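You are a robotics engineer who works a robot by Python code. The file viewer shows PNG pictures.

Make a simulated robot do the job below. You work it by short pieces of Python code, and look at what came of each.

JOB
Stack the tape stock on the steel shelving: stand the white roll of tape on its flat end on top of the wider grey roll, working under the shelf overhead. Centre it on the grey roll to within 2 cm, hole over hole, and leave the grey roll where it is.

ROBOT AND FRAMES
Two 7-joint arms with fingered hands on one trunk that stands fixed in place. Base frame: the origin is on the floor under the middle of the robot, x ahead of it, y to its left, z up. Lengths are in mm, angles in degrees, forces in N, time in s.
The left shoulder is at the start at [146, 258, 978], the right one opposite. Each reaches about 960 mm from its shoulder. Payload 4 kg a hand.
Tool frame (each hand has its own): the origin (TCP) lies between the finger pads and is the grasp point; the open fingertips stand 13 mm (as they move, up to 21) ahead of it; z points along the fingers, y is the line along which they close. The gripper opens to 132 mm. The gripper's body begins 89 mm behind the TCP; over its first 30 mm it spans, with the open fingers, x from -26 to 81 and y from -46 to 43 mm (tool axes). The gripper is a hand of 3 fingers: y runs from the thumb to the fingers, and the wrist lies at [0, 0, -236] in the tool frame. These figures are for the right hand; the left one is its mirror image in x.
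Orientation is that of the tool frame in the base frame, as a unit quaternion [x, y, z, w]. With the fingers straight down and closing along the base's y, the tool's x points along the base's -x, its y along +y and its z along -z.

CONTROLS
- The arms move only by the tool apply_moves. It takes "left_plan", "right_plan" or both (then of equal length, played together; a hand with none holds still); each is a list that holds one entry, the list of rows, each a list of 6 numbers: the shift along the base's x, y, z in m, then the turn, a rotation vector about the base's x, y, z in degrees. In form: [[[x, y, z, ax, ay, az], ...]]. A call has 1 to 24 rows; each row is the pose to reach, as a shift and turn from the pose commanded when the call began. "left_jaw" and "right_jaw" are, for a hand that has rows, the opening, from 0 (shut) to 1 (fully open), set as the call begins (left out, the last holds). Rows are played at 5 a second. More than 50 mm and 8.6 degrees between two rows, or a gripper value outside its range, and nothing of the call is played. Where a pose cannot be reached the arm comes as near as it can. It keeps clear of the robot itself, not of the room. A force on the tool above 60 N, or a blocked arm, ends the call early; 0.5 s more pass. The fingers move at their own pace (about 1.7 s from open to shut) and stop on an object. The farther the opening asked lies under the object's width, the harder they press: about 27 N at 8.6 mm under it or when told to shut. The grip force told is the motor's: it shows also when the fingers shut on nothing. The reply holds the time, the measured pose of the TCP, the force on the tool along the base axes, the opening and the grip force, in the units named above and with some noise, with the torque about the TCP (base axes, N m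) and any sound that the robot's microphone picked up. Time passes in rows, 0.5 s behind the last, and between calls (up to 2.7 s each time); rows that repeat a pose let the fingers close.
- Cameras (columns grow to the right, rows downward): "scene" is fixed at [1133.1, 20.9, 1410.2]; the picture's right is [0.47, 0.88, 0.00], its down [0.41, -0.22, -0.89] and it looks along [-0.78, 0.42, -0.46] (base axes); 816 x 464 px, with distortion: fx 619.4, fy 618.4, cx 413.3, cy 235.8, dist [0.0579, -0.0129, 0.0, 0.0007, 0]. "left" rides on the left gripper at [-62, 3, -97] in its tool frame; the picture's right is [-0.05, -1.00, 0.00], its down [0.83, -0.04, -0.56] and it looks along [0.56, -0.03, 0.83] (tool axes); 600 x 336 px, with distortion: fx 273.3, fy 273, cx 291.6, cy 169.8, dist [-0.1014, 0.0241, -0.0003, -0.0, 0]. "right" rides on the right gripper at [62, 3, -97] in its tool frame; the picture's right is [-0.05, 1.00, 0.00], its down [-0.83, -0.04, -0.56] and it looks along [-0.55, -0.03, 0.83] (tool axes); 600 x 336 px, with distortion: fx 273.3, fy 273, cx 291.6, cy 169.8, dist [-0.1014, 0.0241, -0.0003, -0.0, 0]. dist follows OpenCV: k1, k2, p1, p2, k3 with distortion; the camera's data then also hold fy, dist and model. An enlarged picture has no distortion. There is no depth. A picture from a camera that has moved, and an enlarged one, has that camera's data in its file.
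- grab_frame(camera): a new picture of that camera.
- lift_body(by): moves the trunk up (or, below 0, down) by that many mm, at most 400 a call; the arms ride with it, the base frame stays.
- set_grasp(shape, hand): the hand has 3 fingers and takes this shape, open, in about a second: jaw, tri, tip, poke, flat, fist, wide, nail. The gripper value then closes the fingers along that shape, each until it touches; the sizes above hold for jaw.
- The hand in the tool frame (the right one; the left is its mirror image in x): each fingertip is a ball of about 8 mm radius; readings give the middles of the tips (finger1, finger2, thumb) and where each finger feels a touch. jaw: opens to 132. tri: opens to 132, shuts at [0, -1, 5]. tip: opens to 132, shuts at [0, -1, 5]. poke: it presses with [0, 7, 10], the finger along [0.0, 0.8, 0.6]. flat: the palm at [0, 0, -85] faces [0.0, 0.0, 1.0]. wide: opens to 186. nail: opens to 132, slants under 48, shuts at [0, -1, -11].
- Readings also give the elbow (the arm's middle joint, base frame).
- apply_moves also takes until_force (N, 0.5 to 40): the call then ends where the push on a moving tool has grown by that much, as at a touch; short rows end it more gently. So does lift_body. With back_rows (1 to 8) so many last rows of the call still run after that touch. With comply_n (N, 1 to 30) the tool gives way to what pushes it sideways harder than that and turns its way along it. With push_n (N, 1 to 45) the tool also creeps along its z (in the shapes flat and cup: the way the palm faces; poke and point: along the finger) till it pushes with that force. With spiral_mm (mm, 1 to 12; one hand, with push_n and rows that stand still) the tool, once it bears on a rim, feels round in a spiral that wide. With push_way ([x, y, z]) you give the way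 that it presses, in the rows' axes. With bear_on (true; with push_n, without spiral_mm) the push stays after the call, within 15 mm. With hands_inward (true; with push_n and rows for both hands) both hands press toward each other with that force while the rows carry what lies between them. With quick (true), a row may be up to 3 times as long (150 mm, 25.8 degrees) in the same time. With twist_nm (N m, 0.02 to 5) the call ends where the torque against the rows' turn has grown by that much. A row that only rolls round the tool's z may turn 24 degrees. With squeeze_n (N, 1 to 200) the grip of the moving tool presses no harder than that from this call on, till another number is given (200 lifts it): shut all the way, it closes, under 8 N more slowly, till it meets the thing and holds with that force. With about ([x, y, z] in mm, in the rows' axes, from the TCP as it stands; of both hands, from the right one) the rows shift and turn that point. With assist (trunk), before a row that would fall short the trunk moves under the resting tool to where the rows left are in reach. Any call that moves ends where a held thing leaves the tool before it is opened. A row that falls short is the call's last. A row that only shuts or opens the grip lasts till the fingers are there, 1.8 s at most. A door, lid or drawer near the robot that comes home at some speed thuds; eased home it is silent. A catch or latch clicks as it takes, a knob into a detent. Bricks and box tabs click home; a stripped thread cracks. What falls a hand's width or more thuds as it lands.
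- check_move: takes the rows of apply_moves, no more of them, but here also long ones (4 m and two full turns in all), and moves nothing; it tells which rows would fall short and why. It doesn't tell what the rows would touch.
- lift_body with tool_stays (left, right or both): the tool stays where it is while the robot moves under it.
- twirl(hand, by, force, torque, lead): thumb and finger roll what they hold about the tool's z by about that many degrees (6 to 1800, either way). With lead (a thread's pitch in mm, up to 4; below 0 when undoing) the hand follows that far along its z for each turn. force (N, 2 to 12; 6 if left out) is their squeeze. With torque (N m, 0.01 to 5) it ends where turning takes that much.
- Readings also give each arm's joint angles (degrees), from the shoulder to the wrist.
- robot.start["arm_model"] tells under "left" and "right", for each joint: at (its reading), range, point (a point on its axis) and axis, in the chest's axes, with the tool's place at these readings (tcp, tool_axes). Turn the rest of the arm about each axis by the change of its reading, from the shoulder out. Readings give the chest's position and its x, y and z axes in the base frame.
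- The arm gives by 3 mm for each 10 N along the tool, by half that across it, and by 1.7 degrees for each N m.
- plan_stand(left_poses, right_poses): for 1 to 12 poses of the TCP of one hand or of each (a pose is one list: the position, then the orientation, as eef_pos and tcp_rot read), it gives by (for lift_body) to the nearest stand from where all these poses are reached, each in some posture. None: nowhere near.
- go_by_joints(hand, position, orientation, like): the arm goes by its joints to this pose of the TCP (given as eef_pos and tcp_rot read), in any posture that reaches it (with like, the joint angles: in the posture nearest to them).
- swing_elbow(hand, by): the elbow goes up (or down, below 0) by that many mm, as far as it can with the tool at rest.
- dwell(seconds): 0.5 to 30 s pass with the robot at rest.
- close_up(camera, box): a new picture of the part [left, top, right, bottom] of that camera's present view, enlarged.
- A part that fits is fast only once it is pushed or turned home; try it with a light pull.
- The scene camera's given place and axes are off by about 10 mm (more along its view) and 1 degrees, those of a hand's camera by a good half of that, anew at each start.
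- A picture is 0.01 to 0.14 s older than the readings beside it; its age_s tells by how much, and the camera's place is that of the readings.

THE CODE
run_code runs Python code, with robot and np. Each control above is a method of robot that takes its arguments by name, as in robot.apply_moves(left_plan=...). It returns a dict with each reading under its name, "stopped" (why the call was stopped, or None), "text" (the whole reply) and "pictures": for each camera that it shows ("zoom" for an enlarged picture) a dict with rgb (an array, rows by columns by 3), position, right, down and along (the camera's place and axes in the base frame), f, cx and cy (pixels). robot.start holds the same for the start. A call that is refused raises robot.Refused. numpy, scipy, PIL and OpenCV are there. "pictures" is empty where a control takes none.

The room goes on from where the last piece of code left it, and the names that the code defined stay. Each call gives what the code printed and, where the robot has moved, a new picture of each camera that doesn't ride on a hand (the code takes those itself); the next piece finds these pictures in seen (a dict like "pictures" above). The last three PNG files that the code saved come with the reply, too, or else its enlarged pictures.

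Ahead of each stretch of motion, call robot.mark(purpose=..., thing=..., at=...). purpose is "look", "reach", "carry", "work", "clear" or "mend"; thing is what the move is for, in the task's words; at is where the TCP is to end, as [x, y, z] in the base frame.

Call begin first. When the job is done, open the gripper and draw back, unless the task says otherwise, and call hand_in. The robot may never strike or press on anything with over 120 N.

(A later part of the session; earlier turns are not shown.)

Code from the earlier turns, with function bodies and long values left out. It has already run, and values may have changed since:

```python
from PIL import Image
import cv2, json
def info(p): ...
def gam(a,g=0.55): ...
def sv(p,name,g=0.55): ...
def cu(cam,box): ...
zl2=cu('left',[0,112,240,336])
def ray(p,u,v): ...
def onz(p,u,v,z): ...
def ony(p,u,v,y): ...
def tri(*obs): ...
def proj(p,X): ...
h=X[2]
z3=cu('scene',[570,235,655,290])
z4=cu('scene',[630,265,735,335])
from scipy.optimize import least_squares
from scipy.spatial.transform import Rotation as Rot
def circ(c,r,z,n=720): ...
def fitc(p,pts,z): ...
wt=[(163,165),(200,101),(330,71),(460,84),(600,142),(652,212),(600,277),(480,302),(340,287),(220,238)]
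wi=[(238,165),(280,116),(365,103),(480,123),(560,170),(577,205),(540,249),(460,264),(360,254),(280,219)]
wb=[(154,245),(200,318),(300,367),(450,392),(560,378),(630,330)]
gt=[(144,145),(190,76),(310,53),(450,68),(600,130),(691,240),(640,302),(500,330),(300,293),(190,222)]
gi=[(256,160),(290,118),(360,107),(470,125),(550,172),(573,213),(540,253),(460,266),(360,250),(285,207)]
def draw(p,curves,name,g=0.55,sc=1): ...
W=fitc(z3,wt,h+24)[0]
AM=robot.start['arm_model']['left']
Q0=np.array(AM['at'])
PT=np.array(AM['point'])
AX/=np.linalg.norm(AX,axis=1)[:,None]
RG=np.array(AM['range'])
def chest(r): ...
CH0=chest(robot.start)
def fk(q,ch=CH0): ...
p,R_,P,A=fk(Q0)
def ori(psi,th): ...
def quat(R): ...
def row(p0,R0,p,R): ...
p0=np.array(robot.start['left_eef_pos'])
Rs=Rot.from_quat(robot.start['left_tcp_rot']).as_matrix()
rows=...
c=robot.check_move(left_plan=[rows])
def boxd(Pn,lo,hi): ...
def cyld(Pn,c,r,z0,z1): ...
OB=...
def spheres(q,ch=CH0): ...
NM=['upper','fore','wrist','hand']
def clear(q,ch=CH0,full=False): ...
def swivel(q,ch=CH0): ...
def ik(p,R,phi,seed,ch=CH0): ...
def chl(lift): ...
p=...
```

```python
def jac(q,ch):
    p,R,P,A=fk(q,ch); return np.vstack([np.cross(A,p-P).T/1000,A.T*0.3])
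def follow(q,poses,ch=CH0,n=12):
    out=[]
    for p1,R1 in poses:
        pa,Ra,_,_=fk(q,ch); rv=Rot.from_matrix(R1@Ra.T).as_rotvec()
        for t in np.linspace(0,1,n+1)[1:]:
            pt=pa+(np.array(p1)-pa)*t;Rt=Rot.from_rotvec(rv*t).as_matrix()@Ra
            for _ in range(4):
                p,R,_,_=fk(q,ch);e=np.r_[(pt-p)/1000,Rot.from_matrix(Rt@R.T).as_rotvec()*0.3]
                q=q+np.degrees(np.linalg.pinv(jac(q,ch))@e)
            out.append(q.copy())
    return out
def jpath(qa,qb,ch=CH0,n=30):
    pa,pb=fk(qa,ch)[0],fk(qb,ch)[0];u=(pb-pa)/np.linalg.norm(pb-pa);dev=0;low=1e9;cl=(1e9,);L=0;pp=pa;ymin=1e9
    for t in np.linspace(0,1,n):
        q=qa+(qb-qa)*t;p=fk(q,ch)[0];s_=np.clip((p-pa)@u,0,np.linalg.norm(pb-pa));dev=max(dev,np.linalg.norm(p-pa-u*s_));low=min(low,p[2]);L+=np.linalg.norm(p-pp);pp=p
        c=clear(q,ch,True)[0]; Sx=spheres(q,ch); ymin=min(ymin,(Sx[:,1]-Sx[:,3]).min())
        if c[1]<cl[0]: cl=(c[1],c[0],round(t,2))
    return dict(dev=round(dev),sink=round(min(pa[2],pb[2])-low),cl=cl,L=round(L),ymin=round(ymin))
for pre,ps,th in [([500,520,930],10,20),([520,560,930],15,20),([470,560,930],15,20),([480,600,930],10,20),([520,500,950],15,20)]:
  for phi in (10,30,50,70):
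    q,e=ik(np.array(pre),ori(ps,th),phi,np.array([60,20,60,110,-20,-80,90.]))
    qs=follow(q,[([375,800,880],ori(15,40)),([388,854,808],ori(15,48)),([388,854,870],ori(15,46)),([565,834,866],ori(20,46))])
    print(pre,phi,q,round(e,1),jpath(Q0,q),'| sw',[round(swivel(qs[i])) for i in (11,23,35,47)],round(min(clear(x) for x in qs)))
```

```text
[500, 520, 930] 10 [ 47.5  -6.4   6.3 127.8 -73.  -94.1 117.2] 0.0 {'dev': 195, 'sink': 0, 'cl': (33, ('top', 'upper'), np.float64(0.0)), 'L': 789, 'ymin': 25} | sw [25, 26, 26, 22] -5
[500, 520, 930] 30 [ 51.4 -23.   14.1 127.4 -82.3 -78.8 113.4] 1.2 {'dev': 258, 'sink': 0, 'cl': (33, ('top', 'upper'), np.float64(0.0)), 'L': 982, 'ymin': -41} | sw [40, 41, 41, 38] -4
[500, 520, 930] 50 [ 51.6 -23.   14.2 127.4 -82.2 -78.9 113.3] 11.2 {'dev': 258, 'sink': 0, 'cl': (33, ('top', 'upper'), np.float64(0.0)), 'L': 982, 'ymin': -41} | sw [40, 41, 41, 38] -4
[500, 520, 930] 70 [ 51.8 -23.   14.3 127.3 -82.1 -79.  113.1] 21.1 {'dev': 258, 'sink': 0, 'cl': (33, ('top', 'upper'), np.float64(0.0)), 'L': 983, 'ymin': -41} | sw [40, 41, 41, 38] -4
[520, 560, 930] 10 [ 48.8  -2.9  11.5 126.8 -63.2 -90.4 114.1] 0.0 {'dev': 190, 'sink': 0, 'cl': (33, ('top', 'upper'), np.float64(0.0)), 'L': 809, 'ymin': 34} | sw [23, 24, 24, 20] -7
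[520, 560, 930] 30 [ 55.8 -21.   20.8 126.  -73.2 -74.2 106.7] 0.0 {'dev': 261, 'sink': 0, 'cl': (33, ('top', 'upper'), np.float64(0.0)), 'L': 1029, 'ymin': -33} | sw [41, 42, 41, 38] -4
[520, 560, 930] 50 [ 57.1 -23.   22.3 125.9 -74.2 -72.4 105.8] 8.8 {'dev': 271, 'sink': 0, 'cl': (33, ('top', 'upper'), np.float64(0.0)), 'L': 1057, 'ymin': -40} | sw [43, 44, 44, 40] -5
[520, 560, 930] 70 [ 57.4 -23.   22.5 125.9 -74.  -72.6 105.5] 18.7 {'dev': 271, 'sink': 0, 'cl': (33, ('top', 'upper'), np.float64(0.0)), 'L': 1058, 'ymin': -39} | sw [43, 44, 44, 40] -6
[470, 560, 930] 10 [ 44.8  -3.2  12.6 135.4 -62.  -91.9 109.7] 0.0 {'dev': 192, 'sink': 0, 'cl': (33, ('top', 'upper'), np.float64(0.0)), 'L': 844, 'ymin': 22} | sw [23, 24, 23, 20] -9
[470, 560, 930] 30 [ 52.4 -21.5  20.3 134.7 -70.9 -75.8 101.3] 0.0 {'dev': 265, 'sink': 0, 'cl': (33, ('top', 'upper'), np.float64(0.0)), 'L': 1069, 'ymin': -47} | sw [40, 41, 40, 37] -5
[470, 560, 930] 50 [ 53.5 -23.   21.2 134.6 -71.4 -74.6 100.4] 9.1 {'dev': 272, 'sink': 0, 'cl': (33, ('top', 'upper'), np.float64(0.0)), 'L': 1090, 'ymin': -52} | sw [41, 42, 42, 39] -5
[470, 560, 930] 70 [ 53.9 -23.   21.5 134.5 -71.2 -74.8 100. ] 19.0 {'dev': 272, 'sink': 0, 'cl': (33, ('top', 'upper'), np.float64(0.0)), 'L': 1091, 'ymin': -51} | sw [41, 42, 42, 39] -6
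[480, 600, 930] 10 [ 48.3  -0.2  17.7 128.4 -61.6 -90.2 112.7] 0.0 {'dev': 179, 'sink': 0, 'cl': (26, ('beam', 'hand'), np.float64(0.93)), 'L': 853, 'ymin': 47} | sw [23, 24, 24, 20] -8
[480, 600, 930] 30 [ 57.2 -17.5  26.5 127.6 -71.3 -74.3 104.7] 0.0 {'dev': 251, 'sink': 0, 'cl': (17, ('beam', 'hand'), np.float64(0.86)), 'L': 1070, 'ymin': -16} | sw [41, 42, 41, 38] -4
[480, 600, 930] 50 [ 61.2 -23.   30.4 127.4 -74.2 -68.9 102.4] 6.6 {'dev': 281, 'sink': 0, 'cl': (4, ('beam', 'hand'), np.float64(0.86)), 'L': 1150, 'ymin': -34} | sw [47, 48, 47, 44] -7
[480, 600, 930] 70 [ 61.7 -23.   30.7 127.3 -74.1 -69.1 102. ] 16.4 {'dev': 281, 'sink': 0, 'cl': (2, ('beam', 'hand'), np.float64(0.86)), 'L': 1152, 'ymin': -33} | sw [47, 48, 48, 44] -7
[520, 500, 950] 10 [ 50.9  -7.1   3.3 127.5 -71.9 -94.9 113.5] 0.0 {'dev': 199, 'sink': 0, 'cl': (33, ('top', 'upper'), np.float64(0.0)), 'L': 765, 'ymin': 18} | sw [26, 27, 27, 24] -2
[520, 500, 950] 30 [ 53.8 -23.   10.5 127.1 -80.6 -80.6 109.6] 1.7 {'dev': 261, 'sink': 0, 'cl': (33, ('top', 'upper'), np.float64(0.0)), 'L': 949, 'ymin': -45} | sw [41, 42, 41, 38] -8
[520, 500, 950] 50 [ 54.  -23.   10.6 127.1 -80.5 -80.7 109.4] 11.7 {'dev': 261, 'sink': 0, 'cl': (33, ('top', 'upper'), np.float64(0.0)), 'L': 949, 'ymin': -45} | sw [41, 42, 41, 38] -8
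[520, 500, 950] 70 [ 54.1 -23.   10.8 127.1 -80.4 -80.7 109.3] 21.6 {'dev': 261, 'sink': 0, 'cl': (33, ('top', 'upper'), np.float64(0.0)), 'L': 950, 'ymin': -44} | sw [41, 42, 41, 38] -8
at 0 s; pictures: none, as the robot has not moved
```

```python
def chl(lift,bow,x):
    a=np.radians(bow); C=np.array([[np.cos(a),0,np.sin(a)],[0,1,0],[-np.sin(a),0,np.cos(a)]])
    return np.array([x,1.7,993.1+lift]),C
for lift in (130,180,230):
 for bow,x in ((25,116.6),(0,0)):
  ch=chl(lift,bow,x)
  qs0=follow(Q0.copy(),[],ch)
  qa,e=ik(fk(Q0)[0]+[0,0,lift],fk(Q0)[1],-96,Q0-[25-bow,0,0,0,0,0,0],ch)
  for pre,ps,th in [([500,540,940],15,15)]:
   for phi in (-10,10,25):
    q,e=ik(np.array(pre),ori(ps,th),phi,np.array([30,10,30,110,-20,-80,90.]),ch)
    qs=follow(q,[([385,800,880],ori(20,38)),([388,854,808],ori(20,46)),([388,854,866],ori(20,44)),([565,834,866],ori(25,44))],ch)
    print(lift,bow,phi,q,round(e,1),jpath(qa,q,ch),'| sw',[round(swivel(qs[i],ch)) for i in (11,23,35,47)],min([clear(x,ch,True)[0] for x in qs],key=lambda a:a[1]))
```

```text
130 25 -10 [ 19.    9.2   2.8 128.9 -60.3 -89.5 145.4] 0.0 {'dev': 246, 'sink': 3, 'cl': (33, ('top', 'upper'), np.float64(0.0)), 'L': 781, 'ymin': 62} | sw [-19, -20, -19, -22] (('beam', 'wrist'), -11)
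130 25 10 [ 22.9  -9.8  10.2 128.1 -69.8 -73.8 137. ] 0.0 {'dev': 260, 'sink': 0, 'cl': (33, ('top', 'upper'), np.float64(0.0)), 'L': 914, 'ymin': -15} | sw [-2, -2, -2, -2] (('beam', 'wrist'), -2)
130 25 25 [ 27.1 -23.   16.5 127.7 -75.8 -62.1 132.4] 0.4 {'dev': 287, 'sink': 0, 'cl': (33, ('top', 'upper'), np.float64(0.0)), 'L': 1052, 'ymin': -65} | sw [10, 10, 10, 10] (('beam', 'wrist'), 4)
130 0 -10 [ 10.1  10.9  -1.5 108.  -59.8 -88.7 150.8] 0.0 {'dev': 242, 'sink': 7, 'cl': (74, ('beam', 'hand'), np.float64(1.0)), 'L': 705, 'ymin': 62} | sw [-13, -13, -12, -11] (('beam', 'wrist'), -14)
130 0 10 [ 12.7  -6.8   9.9 107.  -72.4 -74.  143.8] 0.0 {'dev': 243, 'sink': 0, 'cl': (74, ('beam', 'hand'), np.float64(1.0)), 'L': 796, 'ymin': 13} | sw [7, 7, 8, 9] (('beam', 'wrist'), -6)
130 0 25 [ 16.7 -19.6  19.5 106.6 -81.6 -62.2 140.7] 0.0 {'dev': 253, 'sink': 0, 'cl': (74, ('beam', 'hand'), np.float64(1.0)), 'L': 900, 'ymin': -24} | sw [22, 22, 22, 23] (('beam', 'wrist'), 1)
180 25 -10 [ 13.4   7.9   2.9 125.1 -62.  -85.  153.6] 0.0 {'dev': 273, 'sink': 4, 'cl': (33, ('top', 'upper'), np.float64(0.0)), 'L': 825, 'ymin': 62} | sw [-29, -30, -30, -30] (('beam', 'wrist'), -16)
180 25 10 [ 17.3 -10.9  11.  124.3 -71.6 -69.3 145.8] 0.0 {'dev': 277, 'sink': 0, 'cl': (33, ('top', 'upper'), np.float64(0.0)), 'L': 944, 'ymin': -16} | sw [-11, -12, -11, -10] (('beam', 'wrist'), -7)
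180 25 25 [ 21.3 -23.   17.4 124.  -77.4 -58.4 142. ] 0.9 {'dev': 293, 'sink': 0, 'cl': (33, ('top', 'upper'), np.float64(0.0)), 'L': 1059, 'ymin': -61} | sw [0, 0, 0, 2] (('beam', 'wrist'), -1)
180 0 -10 [  5.9  10.1  -1.4 104.5 -61.2 -85.3 157.6] 0.0 {'dev': 256, 'sink': 7, 'cl': (74, ('beam', 'hand'), np.float64(1.0)), 'L': 738, 'ymin': 64} | sw [-19, -19, -19, -15] (('beam', 'wrist'), -17)
180 0 10 [  8.5  -7.2  10.6 103.5 -74.  -70.7 151.2] 0.0 {'dev': 263, 'sink': 0, 'cl': (74, ('beam', 'hand'), np.float64(1.0)), 'L': 821, 'ymin': 17} | sw [2, 2, 2, 5] (('beam', 'wrist'), -9)
180 0 25 [ 12.6 -19.8  20.8 103.1 -83.6 -59.  148.5] 0.0 {'dev': 262, 'sink': 0, 'cl': (74, ('beam', 'hand'), np.float64(1.0)), 'L': 909, 'ymin': -18} | sw [17, 16, 17, 19] (('beam', 'wrist'), -3)
230 25 -10 [  9.5   6.9   2.8 120.1 -64.  -81.  161.6] 0.0 {'dev': 292, 'sink': 5, 'cl': (33, ('top', 'upper'), np.float64(0.0)), 'L': 863, 'ymin': 65} | sw [-37, -39, -39, -36] (('beam', 'wrist'), -19)
230 25 10 [ 13.2 -11.6  12.  119.4 -74.  -65.2 154.6] 0.0 {'dev': 290, 'sink': 0, 'cl': (33, ('top', 'upper'), np.float64(0.0)), 'L': 972, 'ymin': -11} | sw [-19, -20, -20, -16] (('beam', 'wrist'), -12)
230 25 25 [ 17.1 -23.   18.8 119.1 -80.1 -54.8 151.5] 1.2 {'dev': 298, 'sink': 0, 'cl': (33, ('top', 'upper'), np.float64(0.0)), 'L': 1070, 'ymin': -52} | sw [-8, -9, -9, -4] (('beam', 'wrist'), -6)
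230 0 -10 [  2.8   9.4  -1.5  99.8 -62.9 -82.1 164.6] 0.0 {'dev': 262, 'sink': 6, 'cl': (74, ('beam', 'hand'), np.float64(1.0)), 'L': 767, 'ymin': 69} | sw [-24, -25, -25, -18] (('beam', 'wrist'), -20)
230 0 10 [  5.4  -7.5  11.5  98.9 -76.2 -67.6 158.8] 0.0 {'dev': 276, 'sink': 0, 'cl': (74, ('beam', 'hand'), np.float64(1.0)), 'L': 843, 'ymin': 23} | sw [-3, -4, -4, 2] (('beam', 'wrist'), -13)
230 0 25 [  9.5 -19.7  22.3  98.6 -86.5 -56.1 156.8] 0.0 {'dev': 268, 'sink': 0, 'cl': (74, ('beam', 'hand'), np.float64(1.0)), 'L': 919, 'ymin': -6} | sw [12, 12, 12, 17] (('beam', 'wrist'), -7)
at 0 s; pictures: none, as the robot has not moved
```

```python
zw=cu('scene',[200,0,560,240]); print(info(zw))
p,R_,P,A=fk(Q0); wr=np.array(robot.start['left_eef_pos'])+[0,0,236]
im=gam(zw['rgb'],0.7).copy()
for k in range(-60,141,20):
    u,v=proj(zw,wr+A[5]*k)[0]; cv2.circle(im,(int(u),int(v)),2,(0,255,0) if k else (255,0,0),-1); cv2.putText(im,str(k),(int(u)-8,int(v)-6),0,0.3,(255,255,0))
for k in range(-240,61,20):
    u,v=proj(zw,wr+np.array([0,0,k]))[0]; cv2.circle(im,(int(u),int(v)),2,(0,255,255),-1)
el=np.array(robot.start['left_elbow']); sh=P[1]
for t in np.linspace(0,1,9):
    for a,b in ((sh,el),(el,wr)):
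        u,v=proj(zw,a+(b-a)*t)[0]; cv2.circle(im,(int(u),int(v)),2,(255,0,255),-1)
Image.fromarray(im).resize((1632,918),Image.LANCZOS).save('a.png')
for X in (wr,el,sh,(sh+el)/2): print(((X-zw['position'])@zw['along'])/zw['f']/2,'mm/px')
```

```text
{'position': array([1133.1,   20.9, 1410.2]), 'right': array([0.5, 0.9, 0. ]), 'down': array([ 0.4, -0.2, -0.9]), 'along': array([-0.8,  0.4, -0.5]), 'f': 1191.9, 'cx': 471.3, 'cy': 450.8, 'age_s': 0.022, 'rgb': (459, 816, 3)}
0.21423311938921047 mm/px
0.37673879100595686 mm/px
0.44924689539348933 mm/px
0.41299284319972307 mm/px
at 0 s; pictures: a.png
```

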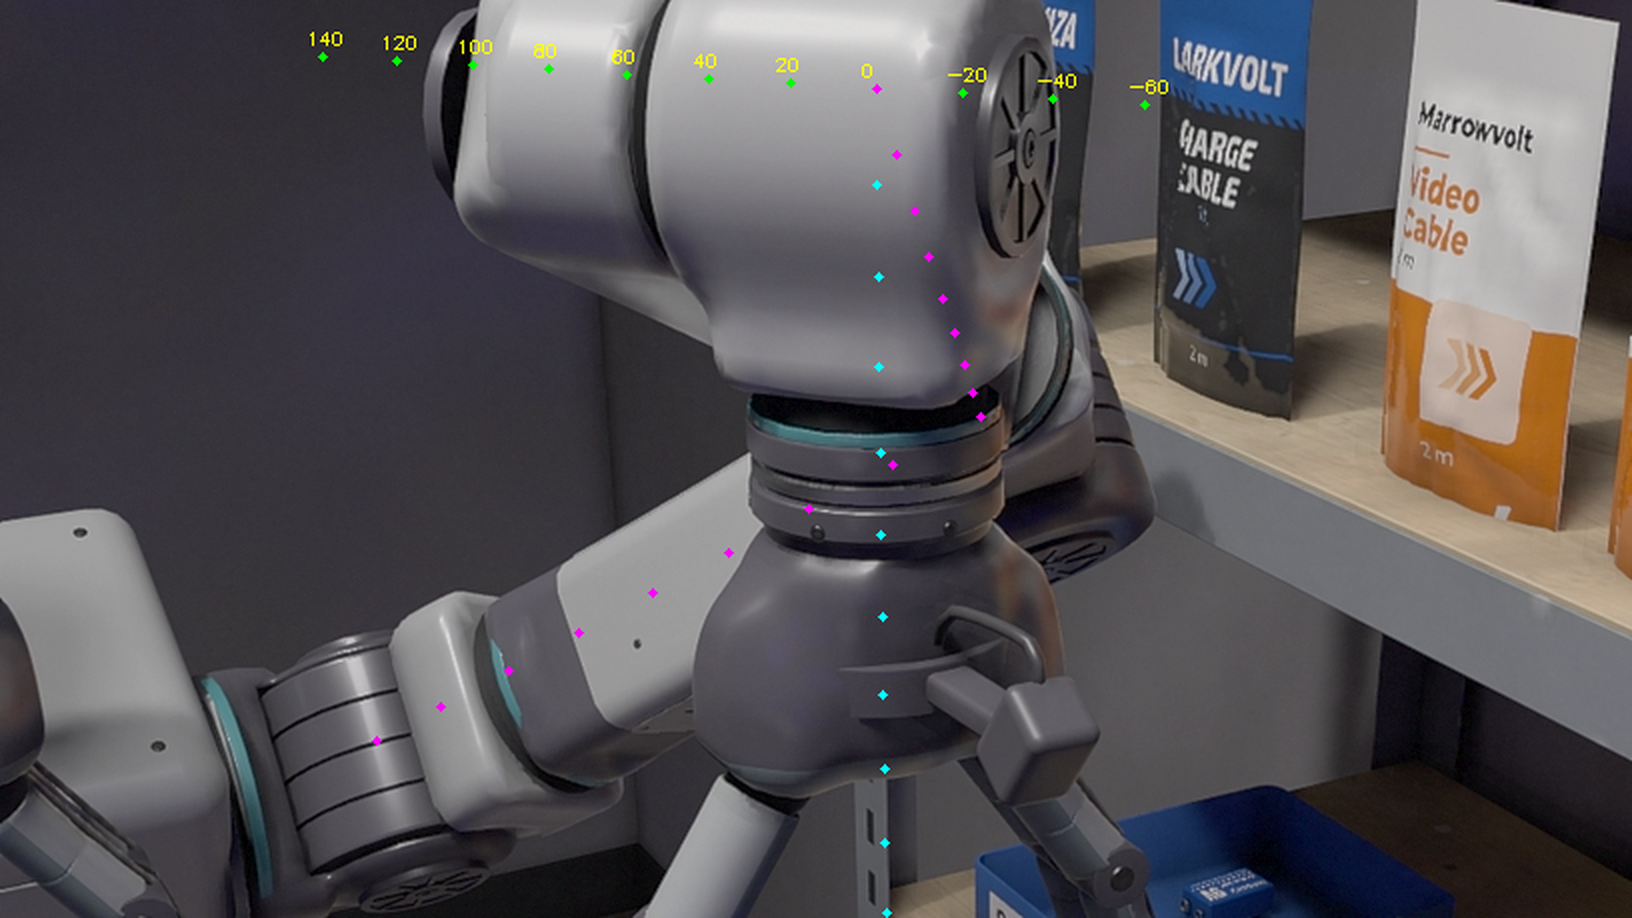

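```python
def spheres(q,ch=CH0):
    p,R,P,A=fk(q,ch); sh,el,wr=P[1],P[3],P[5]; out=[]
    for t in np.linspace(0.3,1,6): out.append((*(sh+(el-sh)*t),48 if t<0.9 else 62,0))
    for t in np.linspace(0,0.9,9):
        out.append((*(el+(wr-el)*t),45,1))
        if t>0.35: out.append((*(el+(wr-el)*t+A[5]*65*min(1,(t-0.3)/0.5)),42,1))
    for k in (-5,35,72): out.append((*(wr+A[5]*k),46,2))
    for loc,r in [((0,0,-170),32),((0,0,-115),42),((-64,0,-100),20),((0,45,-70),22),((0,-45,-70),20),((0,65,-35),20),((0,-65,-35),18)]: out.append((*(p+R@np.array(loc)),r,3))
    return np.array(out)
def job(q,ch,p1=20,p2=25):
    qs=follow(q,[([388-50*np.sin(np.radians(p1)),800,880],ori(p1,38)),([388,854,808],ori(p1,46)),([388,854,866],ori(p1,43)),([565,834,866],ori(p2,43))],ch,n=4)
    return [round(swivel(qs[i],ch)) for i in (3,7,15)],min([clear(x,ch,True)[0] for x in qs],key=lambda a:a[1]),qs
rng=np.random.default_rng(0)
import time
t0=time.time()
for lift,bow,x in ((0,25,116.6),(100,25,116.6),(100,10,60)):
    ch=chl(lift,bow,x); qa,e=ik(fk(Q0)[0]+[0,0,lift],fk(Q0)[1],-96,Q0-[25-bow,0,0,0,0,0,0],ch) if lift else (Q0,0)
    res=[]
    for i in range(70):
        pre=np.array([rng.uniform(420,600),rng.uniform(500,640),rng.uniform(920,980)]);ps=rng.uniform(-25,30);th=rng.uniform(5,35);phi=rng.uniform(0,40)
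        q,e=ik(pre,ori(ps,th),phi,np.array([40,0,20,120,-60,-80,110.]),ch)
        if e>0.5 or q[1]<-13: continue
        j=jpath(qa,q,ch,n=14)
        if j['cl'][0]<25: continue
        sw,c,_=job(q,ch,10,20)
        res.append((j['dev'],c,sw,pre.round(),round(ps),round(th),round(phi),q.round(),j['L']))
    print(lift,bow)
    for r_ in sorted(res,key=lambda a:max(a[0],195)-3*a[1][1])[:6]: print('  ',*r_)
print(time.time()-t0)
```

```text
0 25
   184 (('beam', 'wrist'), 14) [37, 38, 35] [523. 513. 943.] -21 19 17 [  64.  -11.   16.  100. -100. -101.  137.] 749
   187 (('beam', 'wrist'), 10) [27, 29, 26] [482. 560. 978.] 6 13 10 [ 52.  -3.  11. 127. -75. -88. 114.] 825
   196 (('shelf', 'fore'), 8) [24, 26, 23] [544. 554. 928.] 15 21 12 [ 52.  -5.  12. 122. -66. -89. 116.] 807
   208 (('shelf', 'fore'), 12) [27, 29, 26] [545. 546. 931.] 12 16 13 [ 49.  -8.  11. 121. -72. -84. 120.] 823
   201 (('beam', 'wrist'), 9) [40, 42, 39] [590. 518. 972.] -22 16 17 [  74.   -9.   17.   84. -102. -101.  143.] 698
   175 (('beam', 'wrist'), 6) [24, 26, 23] [433. 510. 972.] 10 20 7 [  51.   -3.    4.  138.  -74. -102.  105.] 783
100 25
   196 (('beam', 'wrist'), 19) [16, 16, 16] [441. 594. 920.] -15 18 15 [ 39. -10.  23. 116. -84. -87. 143.] 939
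   182 (('bin', 'fore'), 12) [11, 12, 10] [527. 529. 957.] -24 8 6 [  50.   -3.   11.   94.  -96. -104.  153.] 712
   208 (('bin', 'fore'), 15) [13, 13, 12] [487. 566. 933.] -5 12 11 [ 35.  -8.  15. 116. -84. -84. 144.] 872
   216 (('beam', 'wrist'), 17) [20, 20, 20] [595. 510. 967.] 1 9 15 [ 47. -12.  10. 102. -91. -82. 146.] 768
   198 (('beam', 'wrist'), 7) [14, 15, 14] [545. 582. 964.] 4 19 11 [ 46.  -5.  15. 113. -73. -85. 133.] 836
   179 (('bin', 'fore'), 6) [6, 6, 5] [591. 504. 924.] -23 25 9 [  60.   -4.    9.   83.  -82. -113.  158.] 655
100 10
   183 (('beam', 'wrist'), 26) [22, 23, 23] [563. 562. 922.] -15 8 13 [ 40.  -6.  17.  79. -96. -90. 163.] 704
   193 (('beam', 'wrist'), 21) [18, 19, 18] [538. 585. 922.] 2 15 14 [ 31.  -7.  18. 101. -80. -77. 146.] 812
   185 (('beam', 'wrist'), 17) [20, 21, 20] [543. 583. 960.] 0 8 12 [ 33.  -6.  16.  98. -86. -77. 148.] 775
   180 (('beam', 'wrist'), 16) [32, 33, 32] [578. 571. 943.] -11 14 22 [ 46. -11.  24.  82. -97. -84. 156.] 759
   164 (('beam', 'wrist'), 16) [32, 33, 32] [518. 552. 956.] -24 10 22 [  45.  -12.   25.   84. -105.  -93.  159.] 739
   198 (('beam', 'wrist'), 14) [23, 24, 23] [584. 541. 946.] 6 16 18 [ 37. -12.  16.  97. -84. -77. 144.] 770
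29.176900625228882
at 0 s; pictures: none, as the robot has not moved
```

```python
for name,p,R in [('pick',[388,854,808],ori(-20,47)),('lift',[388,854,866],ori(-20,43)),('place0',[565,834,866],ori(0,43)),('place-15',[565,834,866],ori(-15,43))]:
    for phi in (0,15,30,45,60,75):
        q,e=ik(np.array(p),R,phi,np.array([60,20,60,90,-40,-85,90.]))
        print(name,phi,q.round(),round(e,1),fk(q)[2][3].round(),clear(q,CH0,True))
for pre,ps,th,phi in [([515,530,940],-21,15,17),([515,530,940],-21,15,20),([500,560,930],-21,15,20),([500,560,930],-21,10,20),([510,540,930],-21,10,18)]:
    q,e=ik(np.array(pre),ori(ps,th),phi,np.array([60,-10,20,100,-100,-100,137.]))
    qs=follow(q,[([410,795,875],ori(-20,36)),([388,854,808],ori(-20,47)),([388,854,866],ori(-20,43)),([565,834,866],ori(-5,43))],n=5)
    print(pre,q.round(),round(e,1),jpath(Q0,q),[round(swivel(x)) for x in qs[4::5]],[clear(x,CH0,True)[0] for x in qs[4::5]],min(clear(x) for x in qs))
```

```text
pick 0 [  49.   33.   41.   89.  -31. -103.  136.] 0.0 [282. 462. 740.] [(('shelf', 'fore'), -18), (('bin', 'fore'), 4), (('shelf', 'upper'), 19)]
pick 15 [ 60.  26.  47.  87. -45. -96. 128.] 0.0 [334. 428. 749.] [(('shelf', 'fore'), -3), (('bin', 'hand'), 33), (('bin', 'fore'), 45)]
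pick 30 [ 70.  20.  54.  85. -57. -88. 122.] 0.0 [382. 397. 773.] [(('shelf', 'fore'), 22), (('bin', 'hand'), 33), (('bin', 'fore'), 76)]
pick 45 [ 81.  14.  62.  84. -69. -79. 117.] 0.0 [423. 370. 811.] [(('bin', 'hand'), 33), (('shelf', 'fore'), 51), (('black', 'fore'), 77)]
pick 60 [ 92.  10.  72.  84. -81. -68. 114.] 0.0 [454. 349. 861.] [(('bin', 'hand'), 33), (('black', 'fore'), 74), (('top', 'wrist'), 80)]
pick 75 [103.   8.  82.  84. -94. -58. 114.] 0.0 [473. 335. 918.] [(('bin', 'hand'), 33), (('black', 'fore'), 76), (('top', 'wrist'), 80)]
lift 0 [  54.   36.   38.   89.  -35. -105.  133.] 0.0 [296. 474. 760.] [(('shelf', 'fore'), -11), (('shelf', 'upper'), 7), (('bin', 'fore'), 11)]
lift 15 [ 64.  28.  43.  87. -49. -97. 125.] 0.0 [347. 438. 769.] [(('shelf', 'fore'), 14), (('top', 'wrist'), 33), (('shelf', 'upper'), 43)]
lift 30 [ 74.  21.  51.  86. -61. -89. 119.] 0.0 [394. 404. 793.] [(('top', 'wrist'), 33), (('shelf', 'fore'), 45), (('bin', 'hand'), 51)]
lift 45 [ 85.  15.  59.  85. -73. -79. 115.] 0.0 [433. 373. 832.] [(('top', 'wrist'), 33), (('bin', 'hand'), 51), (('top', 'fore'), 55)]
lift 60 [ 95.  10.  68.  85. -85. -68. 113.] 0.0 [461. 348. 881.] [(('top', 'wrist'), 33), (('top', 'fore'), 50), (('bin', 'hand'), 51)]
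lift 75 [107.   7.  79.  85. -98. -58. 113.] 0.0 [478. 329. 939.] [(('top', 'wrist'), 33), (('beam', 'fore'), 41), (('top', 'fore'), 45)]
place0 0 [ 67.  34.  22.  77. -28. -96. 132.] 0.0 [353. 457. 792.] [(('shelf', 'fore'), 21), (('shelf', 'upper'), 24), (('top', 'wrist'), 32)]
place0 15 [ 73.  25.  31.  75. -42. -90. 125.] 0.0 [390. 418. 800.] [(('top', 'wrist'), 33), (('black', 'fore'), 36), (('shelf', 'fore'), 47)]
place0 30 [ 81.  18.  41.  73. -55. -83. 119.] 0.0 [424. 381. 822.] [(('top', 'wrist'), 33), (('black', 'fore'), 39), (('beam', 'fore'), 53)]
place0 45 [ 89.  11.  52.  72. -68. -75. 114.] 0.0 [452. 349. 855.] [(('top', 'wrist'), 33), (('black', 'fore'), 46), (('beam', 'fore'), 48)]
place0 60 [ 98.   6.  64.  71. -81. -65. 112.] 0.0 [472. 323. 898.] [(('top', 'wrist'), 33), (('beam', 'fore'), 41), (('top', 'fore'), 49)]
place0 75 [108.   3.  77.  71. -95. -56. 111.] 0.0 [483. 305. 948.] [(('beam', 'fore'), 30), (('top', 'wrist'), 33), (('top', 'fore'), 44)]
place-15 0 [  74.   35.   16.   65.  -36. -100.  146.] 0.0 [374. 459. 821.] [(('black', 'fore'), 15), (('shelf', 'upper'), 27), (('top', 'wrist'), 32)]
place-15 15 [ 79.  27.  28.  63. -51. -94. 140.] 0.0 [404. 424. 828.] [(('black', 'fore'), 16), (('top', 'wrist'), 32), (('black', 'hand'), 44)]
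place-15 30 [ 85.  20.  40.  61. -66. -86. 136.] 0.0 [432. 391. 847.] [(('black', 'fore'), 21), (('top', 'wrist'), 32), (('black', 'hand'), 44)]
place-15 45 [ 93.  13.  52.  60. -81. -78. 134.] 0.0 [455. 362. 875.] [(('black', 'fore'), 28), (('top', 'wrist'), 32), (('black', 'hand'), 44)]
place-15 60 [101.   9.  66.  60. -96. -70. 134.] 0.0 [471. 339. 912.] [(('top', 'wrist'), 32), (('black', 'fore'), 36), (('beam', 'fore'), 40)]
place-15 75 [ 110.    6.   80.   61. -113.  -61.  136.] 0.0 [481. 323. 955.] [(('beam', 'fore'), 31), (('top', 'wrist'), 32), (('top', 'fore'), 43)]
[515, 530, 940] [  61.  -10.   17.  102. -101.  -97.  138.] 0.0 {'dev': 188, 'sink': 0, 'cl': (31, ('top', 'upper'), np.float64(0.0)), 'L': 778, 'ymin': 44} [31, 37, 35, 34] [(('beam', 'wrist'), 34), (('bin', 'hand'), 33), (('top', 'wrist'), 33), (('top', 'wrist'), 33)] 24.02080065891664
[515, 530, 940] [  62.  -13.   19.  102. -103.  -95.  139.] 0.0 {'dev': 196, 'sink': 0, 'cl': (31, ('top', 'upper'), np.float64(0.0)), 'L': 804, 'ymin': 39} [33, 40, 38, 37] [(('beam', 'wrist'), 34), (('bin', 'hand'), 33), (('top', 'wrist'), 33), (('top', 'wrist'), 33)] 24.054196716132083
[500, 560, 930] [  60.  -11.   22.  104. -100.  -92.  138.] 0.0 {'dev': 195, 'sink': 0, 'cl': (31, ('top', 'upper'), np.float64(0.0)), 'L': 843, 'ymin': 47} [33, 39, 37, 37] [(('beam', 'wrist'), 34), (('bin', 'hand'), 33), (('top', 'wrist'), 33), (('top', 'wrist'), 33)] 26.060516075444184
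[500, 560, 930] [  57.  -12.   22.  104. -103.  -88.  141.] 0.0 {'dev': 199, 'sink': 0, 'cl': (31, ('top', 'upper'), np.float64(0.0)), 'L': 852, 'ymin': 46} [35, 41, 40, 39] [(('beam', 'wrist'), 34), (('bin', 'hand'), 33), (('top', 'wrist'), 33), (('top', 'wrist'), 33)] 29.481905068874568
[510, 540, 930] [  57.  -11.   19.  102. -104.  -92.  141.] 0.0 {'dev': 193, 'sink': 0, 'cl': (31, ('top', 'upper'), np.float64(0.0)), 'L': 808, 'ymin': 43} [33, 39, 38, 37] [(('beam', 'wrist'), 34), (('bin', 'hand'), 33), (('top', 'wrist'), 33), (('top', 'wrist'), 33)] 29.481905068874255
at 0 s; pictures: none, as the robot has not moved
```

```python
PRE=np.array([510,540,935.]);RPRE=ori(-21,12)
qpre,e=ik(PRE,RPRE,17,np.array([60,-10,20,100,-100,-100,137.]));print(qpre,e,jpath(Q0,qpre))
rp=np.array(robot.start['right_eef_pos']);rw=rp+[0,0,236];re=np.array(robot.start['right_elbow'])
RS=np.array([(*(rp+[0,75,0]),12),(*(rp+[0,60,40]),22),(*(rp+[0,0,115]),48),(*(rp+[-62,0,100]),22),(*rw,50),(*(rw+[75,0,0]),48),(*(rw+[-75,0,0]),48)]+[(*(re+(rw-re)*t),55) for t in (0,.25,.5,.75)])
for t in np.linspace(0,1,11):
    q=Q0+(qpre-Q0)*t;Sx=spheres(q);p,R,P,A=fk(q)
    tips=np.array([p+R@np.array(v) for v in ([12,74,5],[-12,74,5],[0,-75,4])]);Sx=np.vstack([Sx,np.c_[tips,[10]*3,[3]*3]])
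    d=np.linalg.norm(Sx[:,None,:3]-RS[None,:,:3],axis=2)-Sx[:,None,3]-RS[None,:,3]
    print(round(t,1),p.round(),'el',P[3].round(),'wr',P[5].round(),'right',round(d.min()),clear(q,CH0,True)[0],'tips',round(min(f(tips).min() for f in OB.values())))
```

```text
[  58.6  -10.2   18.   102.3 -101.8  -93.9  139.5] 1.4779288903810084e-12 {'dev': 189, 'sink': 0, 'cl': (31, ('top', 'upper'), np.float64(0.0)), 'L': 796, 'ymin': 45}
0.0 [ 648.  259. 1097.] el [ 363.  450. 1159.] wr [ 647.  259. 1334.] right 89 (('top', 'upper'), 31) tips 210
0.1 [ 706.  228. 1102.] el [ 401.  425. 1133.] wr [ 645.  201. 1329.] right 36 (('top', 'upper'), 56) tips 240
0.2 [ 752.  196. 1121.] el [ 433.  400. 1099.] wr [ 633.  160. 1323.] right 4 (('beam', 'upper'), 81) tips 273
0.3 [ 783.  175. 1149.] el [ 457.  375. 1056.] wr [ 618.  141. 1315.] right -6 (('beam', 'upper'), 108) tips 294
0.4 [ 800.  181. 1177.] el [ 474.  350. 1008.] wr [ 603.  142. 1302.] right -14 (('beam', 'upper'), 145) tips 287
0.5 [ 804.  221. 1190.] el [480. 326. 957.] wr [ 594.  162. 1280.] right -9 (('beam', 'upper'), 190) tips 248
0.6 [ 793.  293. 1176.] el [477. 302. 903.] wr [ 591.  193. 1247.] right 13 (('top', 'hand'), 192) tips 183
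0.7 [ 760.  380. 1131.] el [462. 278. 850.] wr [ 592.  229. 1200.] right 39 (('beam', 'hand'), 126) tips 109
0.8 [ 698.  461. 1061.] el [437. 255. 800.] wr [ 595.  264. 1140.] right 84 (('beam', 'hand'), 77) tips 64
0.9 [610. 518. 989.] el [403. 231. 754.] wr [ 596.  296. 1068.] right 137 (('beam', 'hand'), 72) tips 83
1.0 [510. 540. 935.] el [359. 208. 716.] wr [593. 324. 984.] right 186 (('black', 'hand'), 81) tips 74
at 0 s; pictures: none, as the robot has not moved
```

```python
ra=np.array([-0.995,0.1,0.])
RS=np.array([(*(rp+[0,75,0]),12),(*(rp+[0,60,40]),22),(*(rp+[0,0,115]),48),(*(rp+[-62,0,100]),22),(*rw,48),(*(rw+ra*72),46),(*(rw+ra*35),46)]+[(*(re+(rw-re)*t),55) for t in (0,.25,.5,.75)])
def rclear(q):
    Sx=spheres(q); return (np.linalg.norm(Sx[:,None,:3]-RS[None,:,:3],axis=2)-Sx[:,None,3]-RS[None,:,3]).min()
t0=time.time();res=[]
for i in range(160):
    pre=np.array([rng.uniform(520,720),rng.uniform(430,600),rng.uniform(915,990)]);ps=rng.uniform(-30,40);th=rng.uniform(0,30);phi=rng.uniform(-10,25)
    q,e=ik(pre,ori(ps,th),phi,np.array([60,0,10,100,-80,-90,130.]))
    if e>0.5 or q[1]<-11 or q[5]<-110 or q[6]>165: continue
    rc=min(rclear(Q0+(q-Q0)*t) for t in (.2,.3,.4,.5))
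    if rc<5: continue
    j=jpath(Q0,q,n=12)
    if j['cl'][0]<25 or j['dev']>195: continue
    qs=follow(q,[([490,590,930],ori(-20,15)),([410,795,875],ori(-20,36)),([388,854,808],ori(-20,47))],n=3)
    res.append((round(rc),j['dev'],[round(swivel(x)) for x in qs[2::3]],round(min(clear(x) for x in qs)),pre.round(),round(ps),round(th),round(phi),q.round()))
for r_ in sorted(res,key=lambda a:-(a[0]+a[2][-1]*2))[:14]: print(*r_)
print(len(res),time.time()-t0)
```

```text
75 191 [-7, 7, 13] -6 [719. 564. 965.] -11 6 -7 [  79.   10.   -4.   59.  -79. -101.  157.]
15 186 [17, 30, 36] 29 [530. 542. 916.] -26 1 10 [  55.   -4.   16.   93. -107.  -97.  149.]
56 185 [-8, 5, 12] -8 [687. 504. 956.] -11 13 -5 [  75.    5.   -5.   71.  -77. -109.  151.]
9 191 [15, 28, 34] 29 [595. 517. 933.] -18 12 14 [  65.   -8.   14.   87. -100.  -98.  146.]
27 181 [6, 19, 25] 13 [538. 554. 948.] -24 15 6 [  64.    2.   12.   93.  -93. -106.  140.]
15 195 [10, 23, 29] 20 [641. 507. 948.] -7 8 7 [ 65.  -4.   6.  86. -92. -95. 145.]
10 183 [11, 24, 30] 23 [564. 553. 929.] -19 19 13 [  65.   -4.   16.   92.  -92. -101.  141.]
13 179 [7, 20, 27] 16 [581. 508. 937.] -17 6 3 [  60.   -1.    5.   91.  -96. -102.  145.]
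6 176 [8, 21, 28] 18 [586. 511. 917.] -20 24 14 [  68.   -7.   13.   88.  -90. -108.  144.]
19 190 [-3, 11, 17] 0 [654. 469. 968.] 3 1 -8 [ 60.   5.  -9.  92. -83. -97. 143.]
21 181 [-5, 9, 15] -3 [634. 481. 950.] -4 7 -7 [  62.    5.   -7.   91.  -82. -104.  143.]
13 191 [-2, 11, 18] 0 [715. 558. 924.] 36 25 6 [ 62.   6.   8. 104. -40. -86. 116.]
6 182 [1, 15, 21] 6 [590. 461. 918.] -7 2 -4 [  52.    1.   -5.   97.  -92. -102.  146.]
15 193 [-4, 9, 16] -3 [719. 553. 940.] 34 21 2 [ 62.   8.   5. 103. -42. -85. 120.]
16 14.751980781555176
at 0 s; pictures: none, as the robot has not moved
```

```python
from scipy.optimize import minimize
def evalp(v,verbose=False):
    pre=v[:3];ps,th,phi=v[3:]
    q,e=ik(pre,ori(ps,th),phi,np.array([60,0,14,90,-100,-98,148.]))
    rc=min(rclear(Q0+(q-Q0)*t) for t in (.2,.3,.4,.5))
    j=jpath(Q0,q,n=11)
    qs=follow(q,[([410,795,875],ori(-20,36)),([388,854,808],ori(-20,47))],n=4)
    sw=swivel(qs[-1]);cl=min(clear(x) for x in qs)
    if verbose: print(v.round(),q.round(),round(e,1),'right',round(rc),j,'sw',round(sw),'cl',round(cl))
    return -min(rc,45)+3*max(0,36-sw)+2*max(0,j['dev']-188)+2*max(0,30-j['cl'][0])+2*max(0,28-cl)+10*e+2*max(0,-108-q[5])+2*max(0,q[6]-162),q
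t0=time.time()
v=np.array([530,542,916,-26,1,10.]);best=evalp(v)[0];sg=np.array([20,20,12,5,5,3.])
while time.time()-t0<45:
    w=v+sg*rng.normal(size=6)*rng.choice([0.4,1]);w[3]=max(w[3],-40);w[4]=max(w[4],0)
    c=evalp(w)[0]
    if c<best: best,v=c,w
evalp(v,True)
```

```text
[572. 486. 911. -32.   0.  10.] [  62.   -6.   13.   79. -112. -108.  155.] 0.0 right 32 {'dev': 186, 'sink': 0, 'cl': (31, ('top', 'upper'), np.float64(0.0)), 'L': 645, 'ymin': 79} sw 35 cl 30
at 0 s; pictures: none, as the robot has not moved
```

```python
PRE=np.array([572,486,912.]);RPRE=ori(-32,0)
qpre,e=ik(PRE,RPRE,10,np.array([60,0,14,90,-100,-98,148.]));print(qpre,e)
def show(r):
    print('stopped',r['stopped'],'t',r['time'])
    for k in ('left_eef_pos','left_tcp_rot','left_contact_force','left_moment','left_grip_width','left_grip_force','left_fingertips','left_joint angles','left_elbow','chest position'): print(' ',k,r.get(k))
    q=np.array(r['left_joint angles']);ch=chest(r);print('  swivel',round(swivel(q,ch)),clear(q,ch,True),'fk',fk(q,ch)[0])
robot.mark(purpose='reach',thing='white roll of tape',at=PRE.tolist())
try:
    r1=robot.go_by_joints(hand='left',position=PRE.tolist(),orientation=quat(RPRE),like=qpre.tolist())
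    print(r1['text']);show(r1)
    L1=robot.grab_frame(camera='left')['pictures']['left'];print(info(L1))
    Image.fromarray(gam(L1['rgb'],0.6)).resize((1500,840),Image.LANCZOS).save('a.png')
except robot.Refused as ex: print('refused',ex)
```

```text
[  61.9   -5.9   12.9   79.1 -112.  -107.6  154.3] 1.0231815394945443e-12
refused it found no way there; nothing moved
at 0 s; pictures: scene
```

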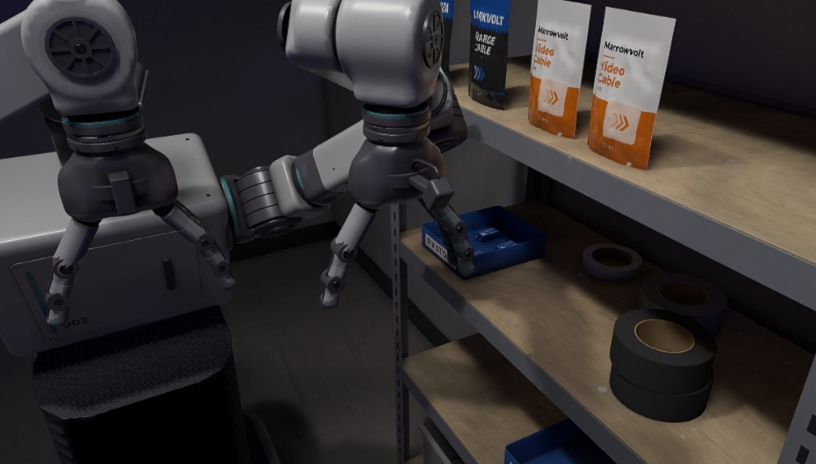

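```python
qs=follow(Q0.copy(),[([500,480,900],ori(25,35))],n=10)
for x in qs: print(x.round(),round(swivel(x)))
PRE=np.array([505,570,925.]);RPRE=ori(-24,10)
qpre,e=ik(PRE,RPRE,19,np.array([60,0,14,90,-100,-98,148.]));print('pre',qpre.round(),e)
qq=follow(qpre,[([410,795,875],ori(-20,36)),([388,854,808],ori(-20,47))],n=4);print(swivel(qq[-1]),min(clear(x) for x in qq))
pS,RS0,_,_=fk(Q0)
def evalm(v,verbose=False):
    pm=v[:3];Rm=Rot.from_rotvec(np.radians(v[3:])).as_matrix()@RS0
    qs=follow(Q0.copy(),[(pm,Rm)],n=4);qm=qs[-1]
    lim=max(np.max(np.r_[x-(RG[:,1]-6),(RG[:,0]+np.array([6,6,6,6,6,0,6]))-x]) for x in qs)
    cl=min(clear(x) for x in qs);rc=min([rclear(x) for x in qs]+[rclear(qm+(qpre-qm)*t) for t in (.15,.3,.45,.6)])
    j=jpath(qm,qpre,n=9);Lt=np.linalg.norm(pm-pS)+j['L']
    if verbose: print(v.round(),qm.round(),'lim',round(lim),'cl',round(cl),'rc',round(rc),j,'L',round(Lt),'sw',round(swivel(qm)),'el',fk(qm)[2][3].round())
    return Lt*0.1+5*max(0,lim)+2*max(0,33-cl)+2*max(0,70-rc)+max(0,j['dev']-130)+2*max(0,40-j['cl'][0])+2*max(0,j['sink']-25)
t0=time.time();v=np.array([760,330,1000,20,-20,0.]);best=evalm(v);sg=np.array([25,25,25,8,8,12.])
while time.time()-t0<45:
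    w=v+sg*rng.normal(size=6)*rng.choice([0.3,1]);c=evalm(w)
    if c<best: best,v=c,w
evalm(v,True);vm=v
```

```text
[ 157.   46.  -95.   94.  116. -112.  147.] -96
[ 158.   52.  -97.  105.  111. -110.  154.] -96
[ 160.   58.  -99.  114.  106. -109.  161.] -95
[ 160.   63. -102.  122.  100. -109.  168.] -94
[ 161.   68. -104.  130.   93. -110.  175.] -93
[ 160.   73. -107.  136.   85. -111.  182.] -92
[ 159.   77. -110.  142.   77. -114.  188.] -91
[ 157.   82. -114.  147.   66. -116.  193.] -89
[ 154.   86. -118.  150.   55. -118.  198.] -88
[ 150.   90. -123.  152.   43. -120.  203.] -87
pre [  59.  -10.   23.  100. -104.  -91.  143.] 2.8990143619012088e-11
40.74965451006247 29.5457218906946
[813. 324. 986. -20.   3.   0.] [ 127.   30.  -66.   46.   99. -114.  115.] lim -1 cl 33 rc 112 {'dev': 105, 'sink': 0, 'cl': (57, ('black', 'hand'), np.float64(1.0)), 'L': 609, 'ymin': 153} L 818 sw -68 el [ 445.  405. 1055.]
at 0 s; pictures: none, as the robot has not moved
```

```python
for v in ([800,340,985,0,0,0],[790,360,985,0,0,0],[820,350,985,0,-8,0],[810,380,990,5,-8,0],[780,380,1000,0,0,0],[800,380,970,0,-5,0],[830,380,1000,0,-10,10]):
    v=np.array(v,float);print(round(evalm(v,True),1))
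    Rm=Rot.from_rotvec(np.radians(v[3:])).as_matrix()@Rs
    print('   ',robot.check_move(left_plan=[[row(p0,Rs,v[:3]+(p0-pS),Rm)]])['text'][:200])
```

```text
[800. 340. 985.   0.   0.   0.] [ 139.   28.  -98.   50.  105. -106.  113.] lim -2 cl 36 rc 39 {'dev': 161, 'sink': 0, 'cl': (57, ('black', 'hand'), np.float64(1.0)), 'L': 770, 'ymin': 43} L 976 sw -100 el [ 435.  388. 1107.]
189.6
    every row is in reach
left fingertips at the last pose, as now bent (base frame): [[818.0, 414.0, 976.0], [794.0, 414.0, 976.0], [806.0, 265.0, 977.0]]
[790. 360. 985.   0.   0.   0.] [ 140.   31.  -99.   53.  105. -106.  113.] lim -2 cl 32 rc 43 {'dev': 171, 'sink': 0, 'cl': (57, ('black', 'hand'), np.float64(1.0)), 'L': 767, 'ymin': 57} L 974 sw -98 el [ 425.  408. 1106.]
196.0
    every row is in reach
left fingertips at the last pose, as now bent (base frame): [[808.0, 434.0, 976.0], [784.0, 434.0, 976.0], [796.0, 285.0, 977.0]]
[820. 350. 985.   0.  -8.   0.] [140.  32. -98.  56. 101. -99. 114.] lim -3 cl 32 rc 40 {'dev': 168, 'sink': 0, 'cl': (57, ('black', 'hand'), np.float64(1.0)), 'L': 785, 'ymin': 56} L 1010 sw -97 el [ 424.  412. 1104.]
201.4
    every row is in reach
left fingertips at the last pose, as now bent (base frame): [[838.0, 424.0, 978.0], [814.0, 424.0, 974.0], [826.0, 275.0, 977.0]]
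[810. 380. 990.   5.  -8.   0.] [ 141.   34. -100.   59.   98. -100.  113.] lim -3 cl 30 rc 38 {'dev': 189, 'sink': 0, 'cl': (56, ('beam', 'upper'), np.float64(0.0)), 'L': 794, 'ymin': 59} L 1023 sw -97 el [ 415.  425. 1106.]
231.2
    every row is in reach
left fingertips at the last pose, as now bent (base frame): [[828.0, 454.0, 989.0], [804.0, 454.0, 986.0], [817.0, 305.0, 975.0]]
[ 780.  380. 1000.    0.    0.    0.] [ 142.   33.  -98.   54.  104. -108.  111.] lim -1 cl 30 rc 47 {'dev': 176, 'sink': 0, 'cl': (57, ('black', 'hand'), np.float64(1.0)), 'L': 756, 'ymin': 68} L 960 sw -97 el [ 417.  418. 1111.]
194.9
    every row is in reach
left fingertips at the last pose, as now bent (base frame): [[798.0, 454.0, 991.0], [774.0, 454.0, 991.0], [786.0, 305.0, 992.0]]
[800. 380. 970.   0.  -5.   0.] [ 140.   36.  -99.   60.  102. -100.  113.] lim -3 cl 26 rc 46 {'dev': 187, 'sink': 0, 'cl': (46, ('beam', 'upper'), np.float64(0.0)), 'L': 784, 'ymin': 73} L 1016 sw -96 el [ 413.  435. 1097.]
220.6
    every row is in reach
left fingertips at the last pose, as now bent (base frame): [[818.0, 454.0, 962.0], [794.0, 454.0, 960.0], [806.0, 305.0, 962.0]]
[ 830.  380. 1000.    0.  -10.   10.] [141.  31. -99.  50. 100. -98. 119.] lim -3 cl 31 rc 47 {'dev': 173, 'sink': 0, 'cl': (57, ('black', 'hand'), np.float64(1.0)), 'L': 778, 'ymin': 61} L 1017 sw -97 el [ 425.  406. 1108.]
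194.2
    every row is in reach
left fingertips at the last pose, as now bent (base frame): [[835.0, 455.0, 992.0], [812.0, 451.0, 988.0], [849.0, 306.0, 993.0]]
at 0 s; pictures: scene
```

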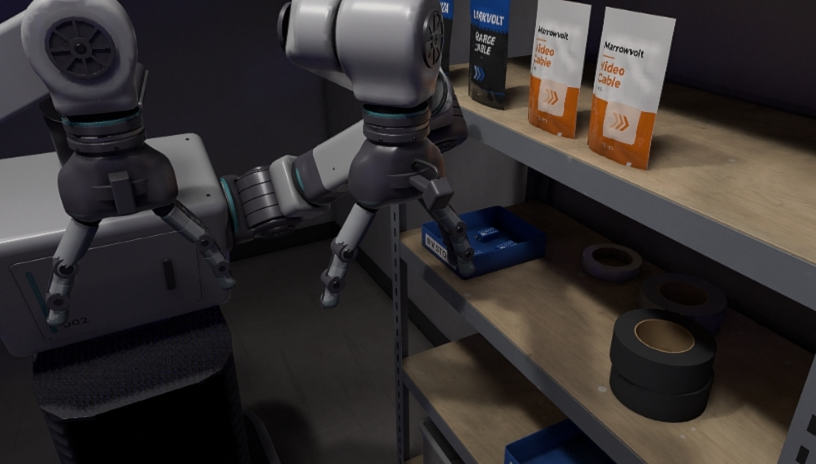

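```python
def rotlen(qa,qb,n=9):
    Rr=[fk(qa+(qb-qa)*t)[1] for t in np.linspace(0,1,n)]
    return sum(np.degrees(Rot.from_matrix(b@a.T).magnitude()) for a,b in zip(Rr,Rr[1:]))
def evalj(qm,verbose=False):
    lim=np.max(np.r_[qm-(RG[:,1]-8),(RG[:,0]+8)-qm])
    j1=jpath(Q0,qm,n=6);j2=jpath(qm,qpre,n=7)
    rc=min([rclear(Q0+(qm-Q0)*t) for t in (.3,.6,1)]+[rclear(qm+(qpre-qm)*t) for t in (.15,.3)])
    rl=rotlen(Q0,qm,5)+rotlen(qm,qpre,5)
    if verbose: print(qm.round(),fk(qm)[0].round(),fk(qm)[1][:,2].round(2).tolist(),'rc',round(rc),j1,j2,'rot',round(rl),'sw',round(swivel(qm)))
    return (j1['L']+j2['L'])*0.1+0.2*rl+5*max(0,lim)+2*max(0,75-rc)+sum(max(0,j['dev']-110)+2*max(0,j['sink']-25) for j in (j1,j2))+2*max(0,30-j1['cl'][0])+2*max(0,45-j2['cl'][0])
t0=time.time();qm=(Q0+qpre)/2+np.array([0,15,0,-20,0,0,0]);best=evalj(qm)
while time.time()-t0<40:
    w=qm+np.array([6,4,8,6,10,5,10])*rng.normal(size=7)*rng.choice([0.3,1]);c=evalj(w)
    if c<best: best,qm=c,w
evalj(qm,True)
for t in np.linspace(0,1,6): q=Q0+(qm-Q0)*t;print(fk(q)[0].round(),fk(q)[2][3].round(),fk(q)[2][5].round())
for t in np.linspace(0,1,6): q=qm+(qpre-qm)*t;print(fk(q)[0].round(),fk(q)[2][3].round(),fk(q)[2][5].round())
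```

```text
[  83.   27.  -36.   86.  -34. -107.  139.] [ 768.  467. 1032.] [0.37, 0.91, -0.19] rc 78 {'dev': 109, 'sink': 0, 'cl': (31, ('top', 'upper'), np.float64(0.0)), 'L': 352, 'ymin': 130} {'dev': 37, 'sink': 0, 'cl': (57, ('black', 'hand'), np.float64(1.0)), 'L': 320, 'ymin': 153} rot 157 sw -37
[ 648.  259. 1097.] [ 363.  450. 1159.] [ 647.  259. 1334.]
[ 734.  281. 1077.] [ 406.  438. 1109.] [ 672.  236. 1300.]
[ 797.  309. 1069.] [ 435.  426. 1049.] [ 685.  226. 1260.]
[ 827.  352. 1065.] [450. 415. 981.] [ 689.  227. 1211.]
[ 818.  409. 1053.] [447. 405. 909.] [ 688.  237. 1149.]
[ 768.  467. 1032.] [426. 396. 839.] [ 681.  252. 1075.]
[ 768.  467. 1032.] [426. 396. 839.] [ 681.  252. 1075.]
[ 738.  474. 1046.] [426. 361. 811.] [ 660.  254. 1084.]
[ 694.  498. 1040.] [418. 325. 783.] [ 642.  271. 1079.]
[ 639.  529. 1012.] [405. 288. 757.] [ 628.  298. 1058.]
[575. 556. 971.] [385. 252. 735.] [ 615.  328. 1020.]
[505. 570. 925.] [361. 215. 716.] [600. 357. 966.]
at 0 s; pictures: none, as the robot has not moved
```

```python
def tipclear(q,ch=CH0):
    p,R,_,_=fk(q,ch);tips=np.array([p+R@np.array(v) for v in ([12,74,5],[-12,74,5],[0,-75,4])]);return min(f(tips).min() for f in OB.values())-8
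tc=min([tipclear(Q0+(qm-Q0)*t) for t in np.linspace(0,1,11)]+[tipclear(qm+(qpre-qm)*t) for t in np.linspace(0,1,11)]);print('tips',tc)
assert tc>35
pm,Rm,_,_=fk(qm)
robot.mark(purpose='reach',thing='white roll of tape',at=PRE.tolist())
try:
    r1=robot.go_by_joints(hand='left',position=pm.tolist(),orientation=quat(Rm),like=qm.tolist());show(r1)
    L1=robot.grab_frame(camera='left')['pictures']['left']
    Image.fromarray(gam(L1['rgb'],0.6)).resize((1500,840),Image.LANCZOS).save('a.png')
    q1=np.array(r1['left_joint angles']);j=jpath(q1,qpre,chest(r1));print(j)
    if r1['stopped'] is None and np.abs(q1-qm).max()<10 and j['cl'][0]>40:
        r2=robot.go_by_joints(hand='left',position=PRE.tolist(),orientation=quat(RPRE),like=qpre.tolist());show(r2)
        L2=robot.grab_frame(camera='left')['pictures']['left']
        Image.fromarray(gam(L2['rgb'],0.6)).resize((1500,840),Image.LANCZOS).save('b.png')
except robot.Refused as ex: print('refused',ex)
```

```text
tips 37.30898708915272
stopped stopped (left hand): the arm was blocked (forearm on something outside); the commanded pose is now the measured one t 2.0
  left_eef_pos [730.0, 274.9, 1063.4]
  left_tcp_rot [0.01, 0.983, -0.117, 0.141]
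  left_contact_force [-0.2, -0.7, -0.4]
  left_moment [-0.02, 0.03, -0.02]
  left_grip_width 132.0
  left_grip_force 0.0
  left_fingertips [[-11.7, 74.3, 4.8], [12.2, 73.8, 4.6], [-0.1, -74.4, 4.2]]
  left_joint angles [147.6, 48.4, -89.2, 87.3, 110.5, -94.4, 132.5]
  left_elbow [353.2, 491.9, 1111.9]
  chest position [117.1, -0.4, 993.4]
  swivel -88 [(('beam', 'upper'), -9), (('top', 'upper'), -9), (('beam', 'fore'), 8)] fk [ 724.   272.9 1069.6]
{'dev': 184, 'sink': 0, 'cl': (-9, ('beam', 'upper'), np.float64(0.0)), 'L': 820, 'ymin': 102}
at 2 s; pictures: scene, a.png
```

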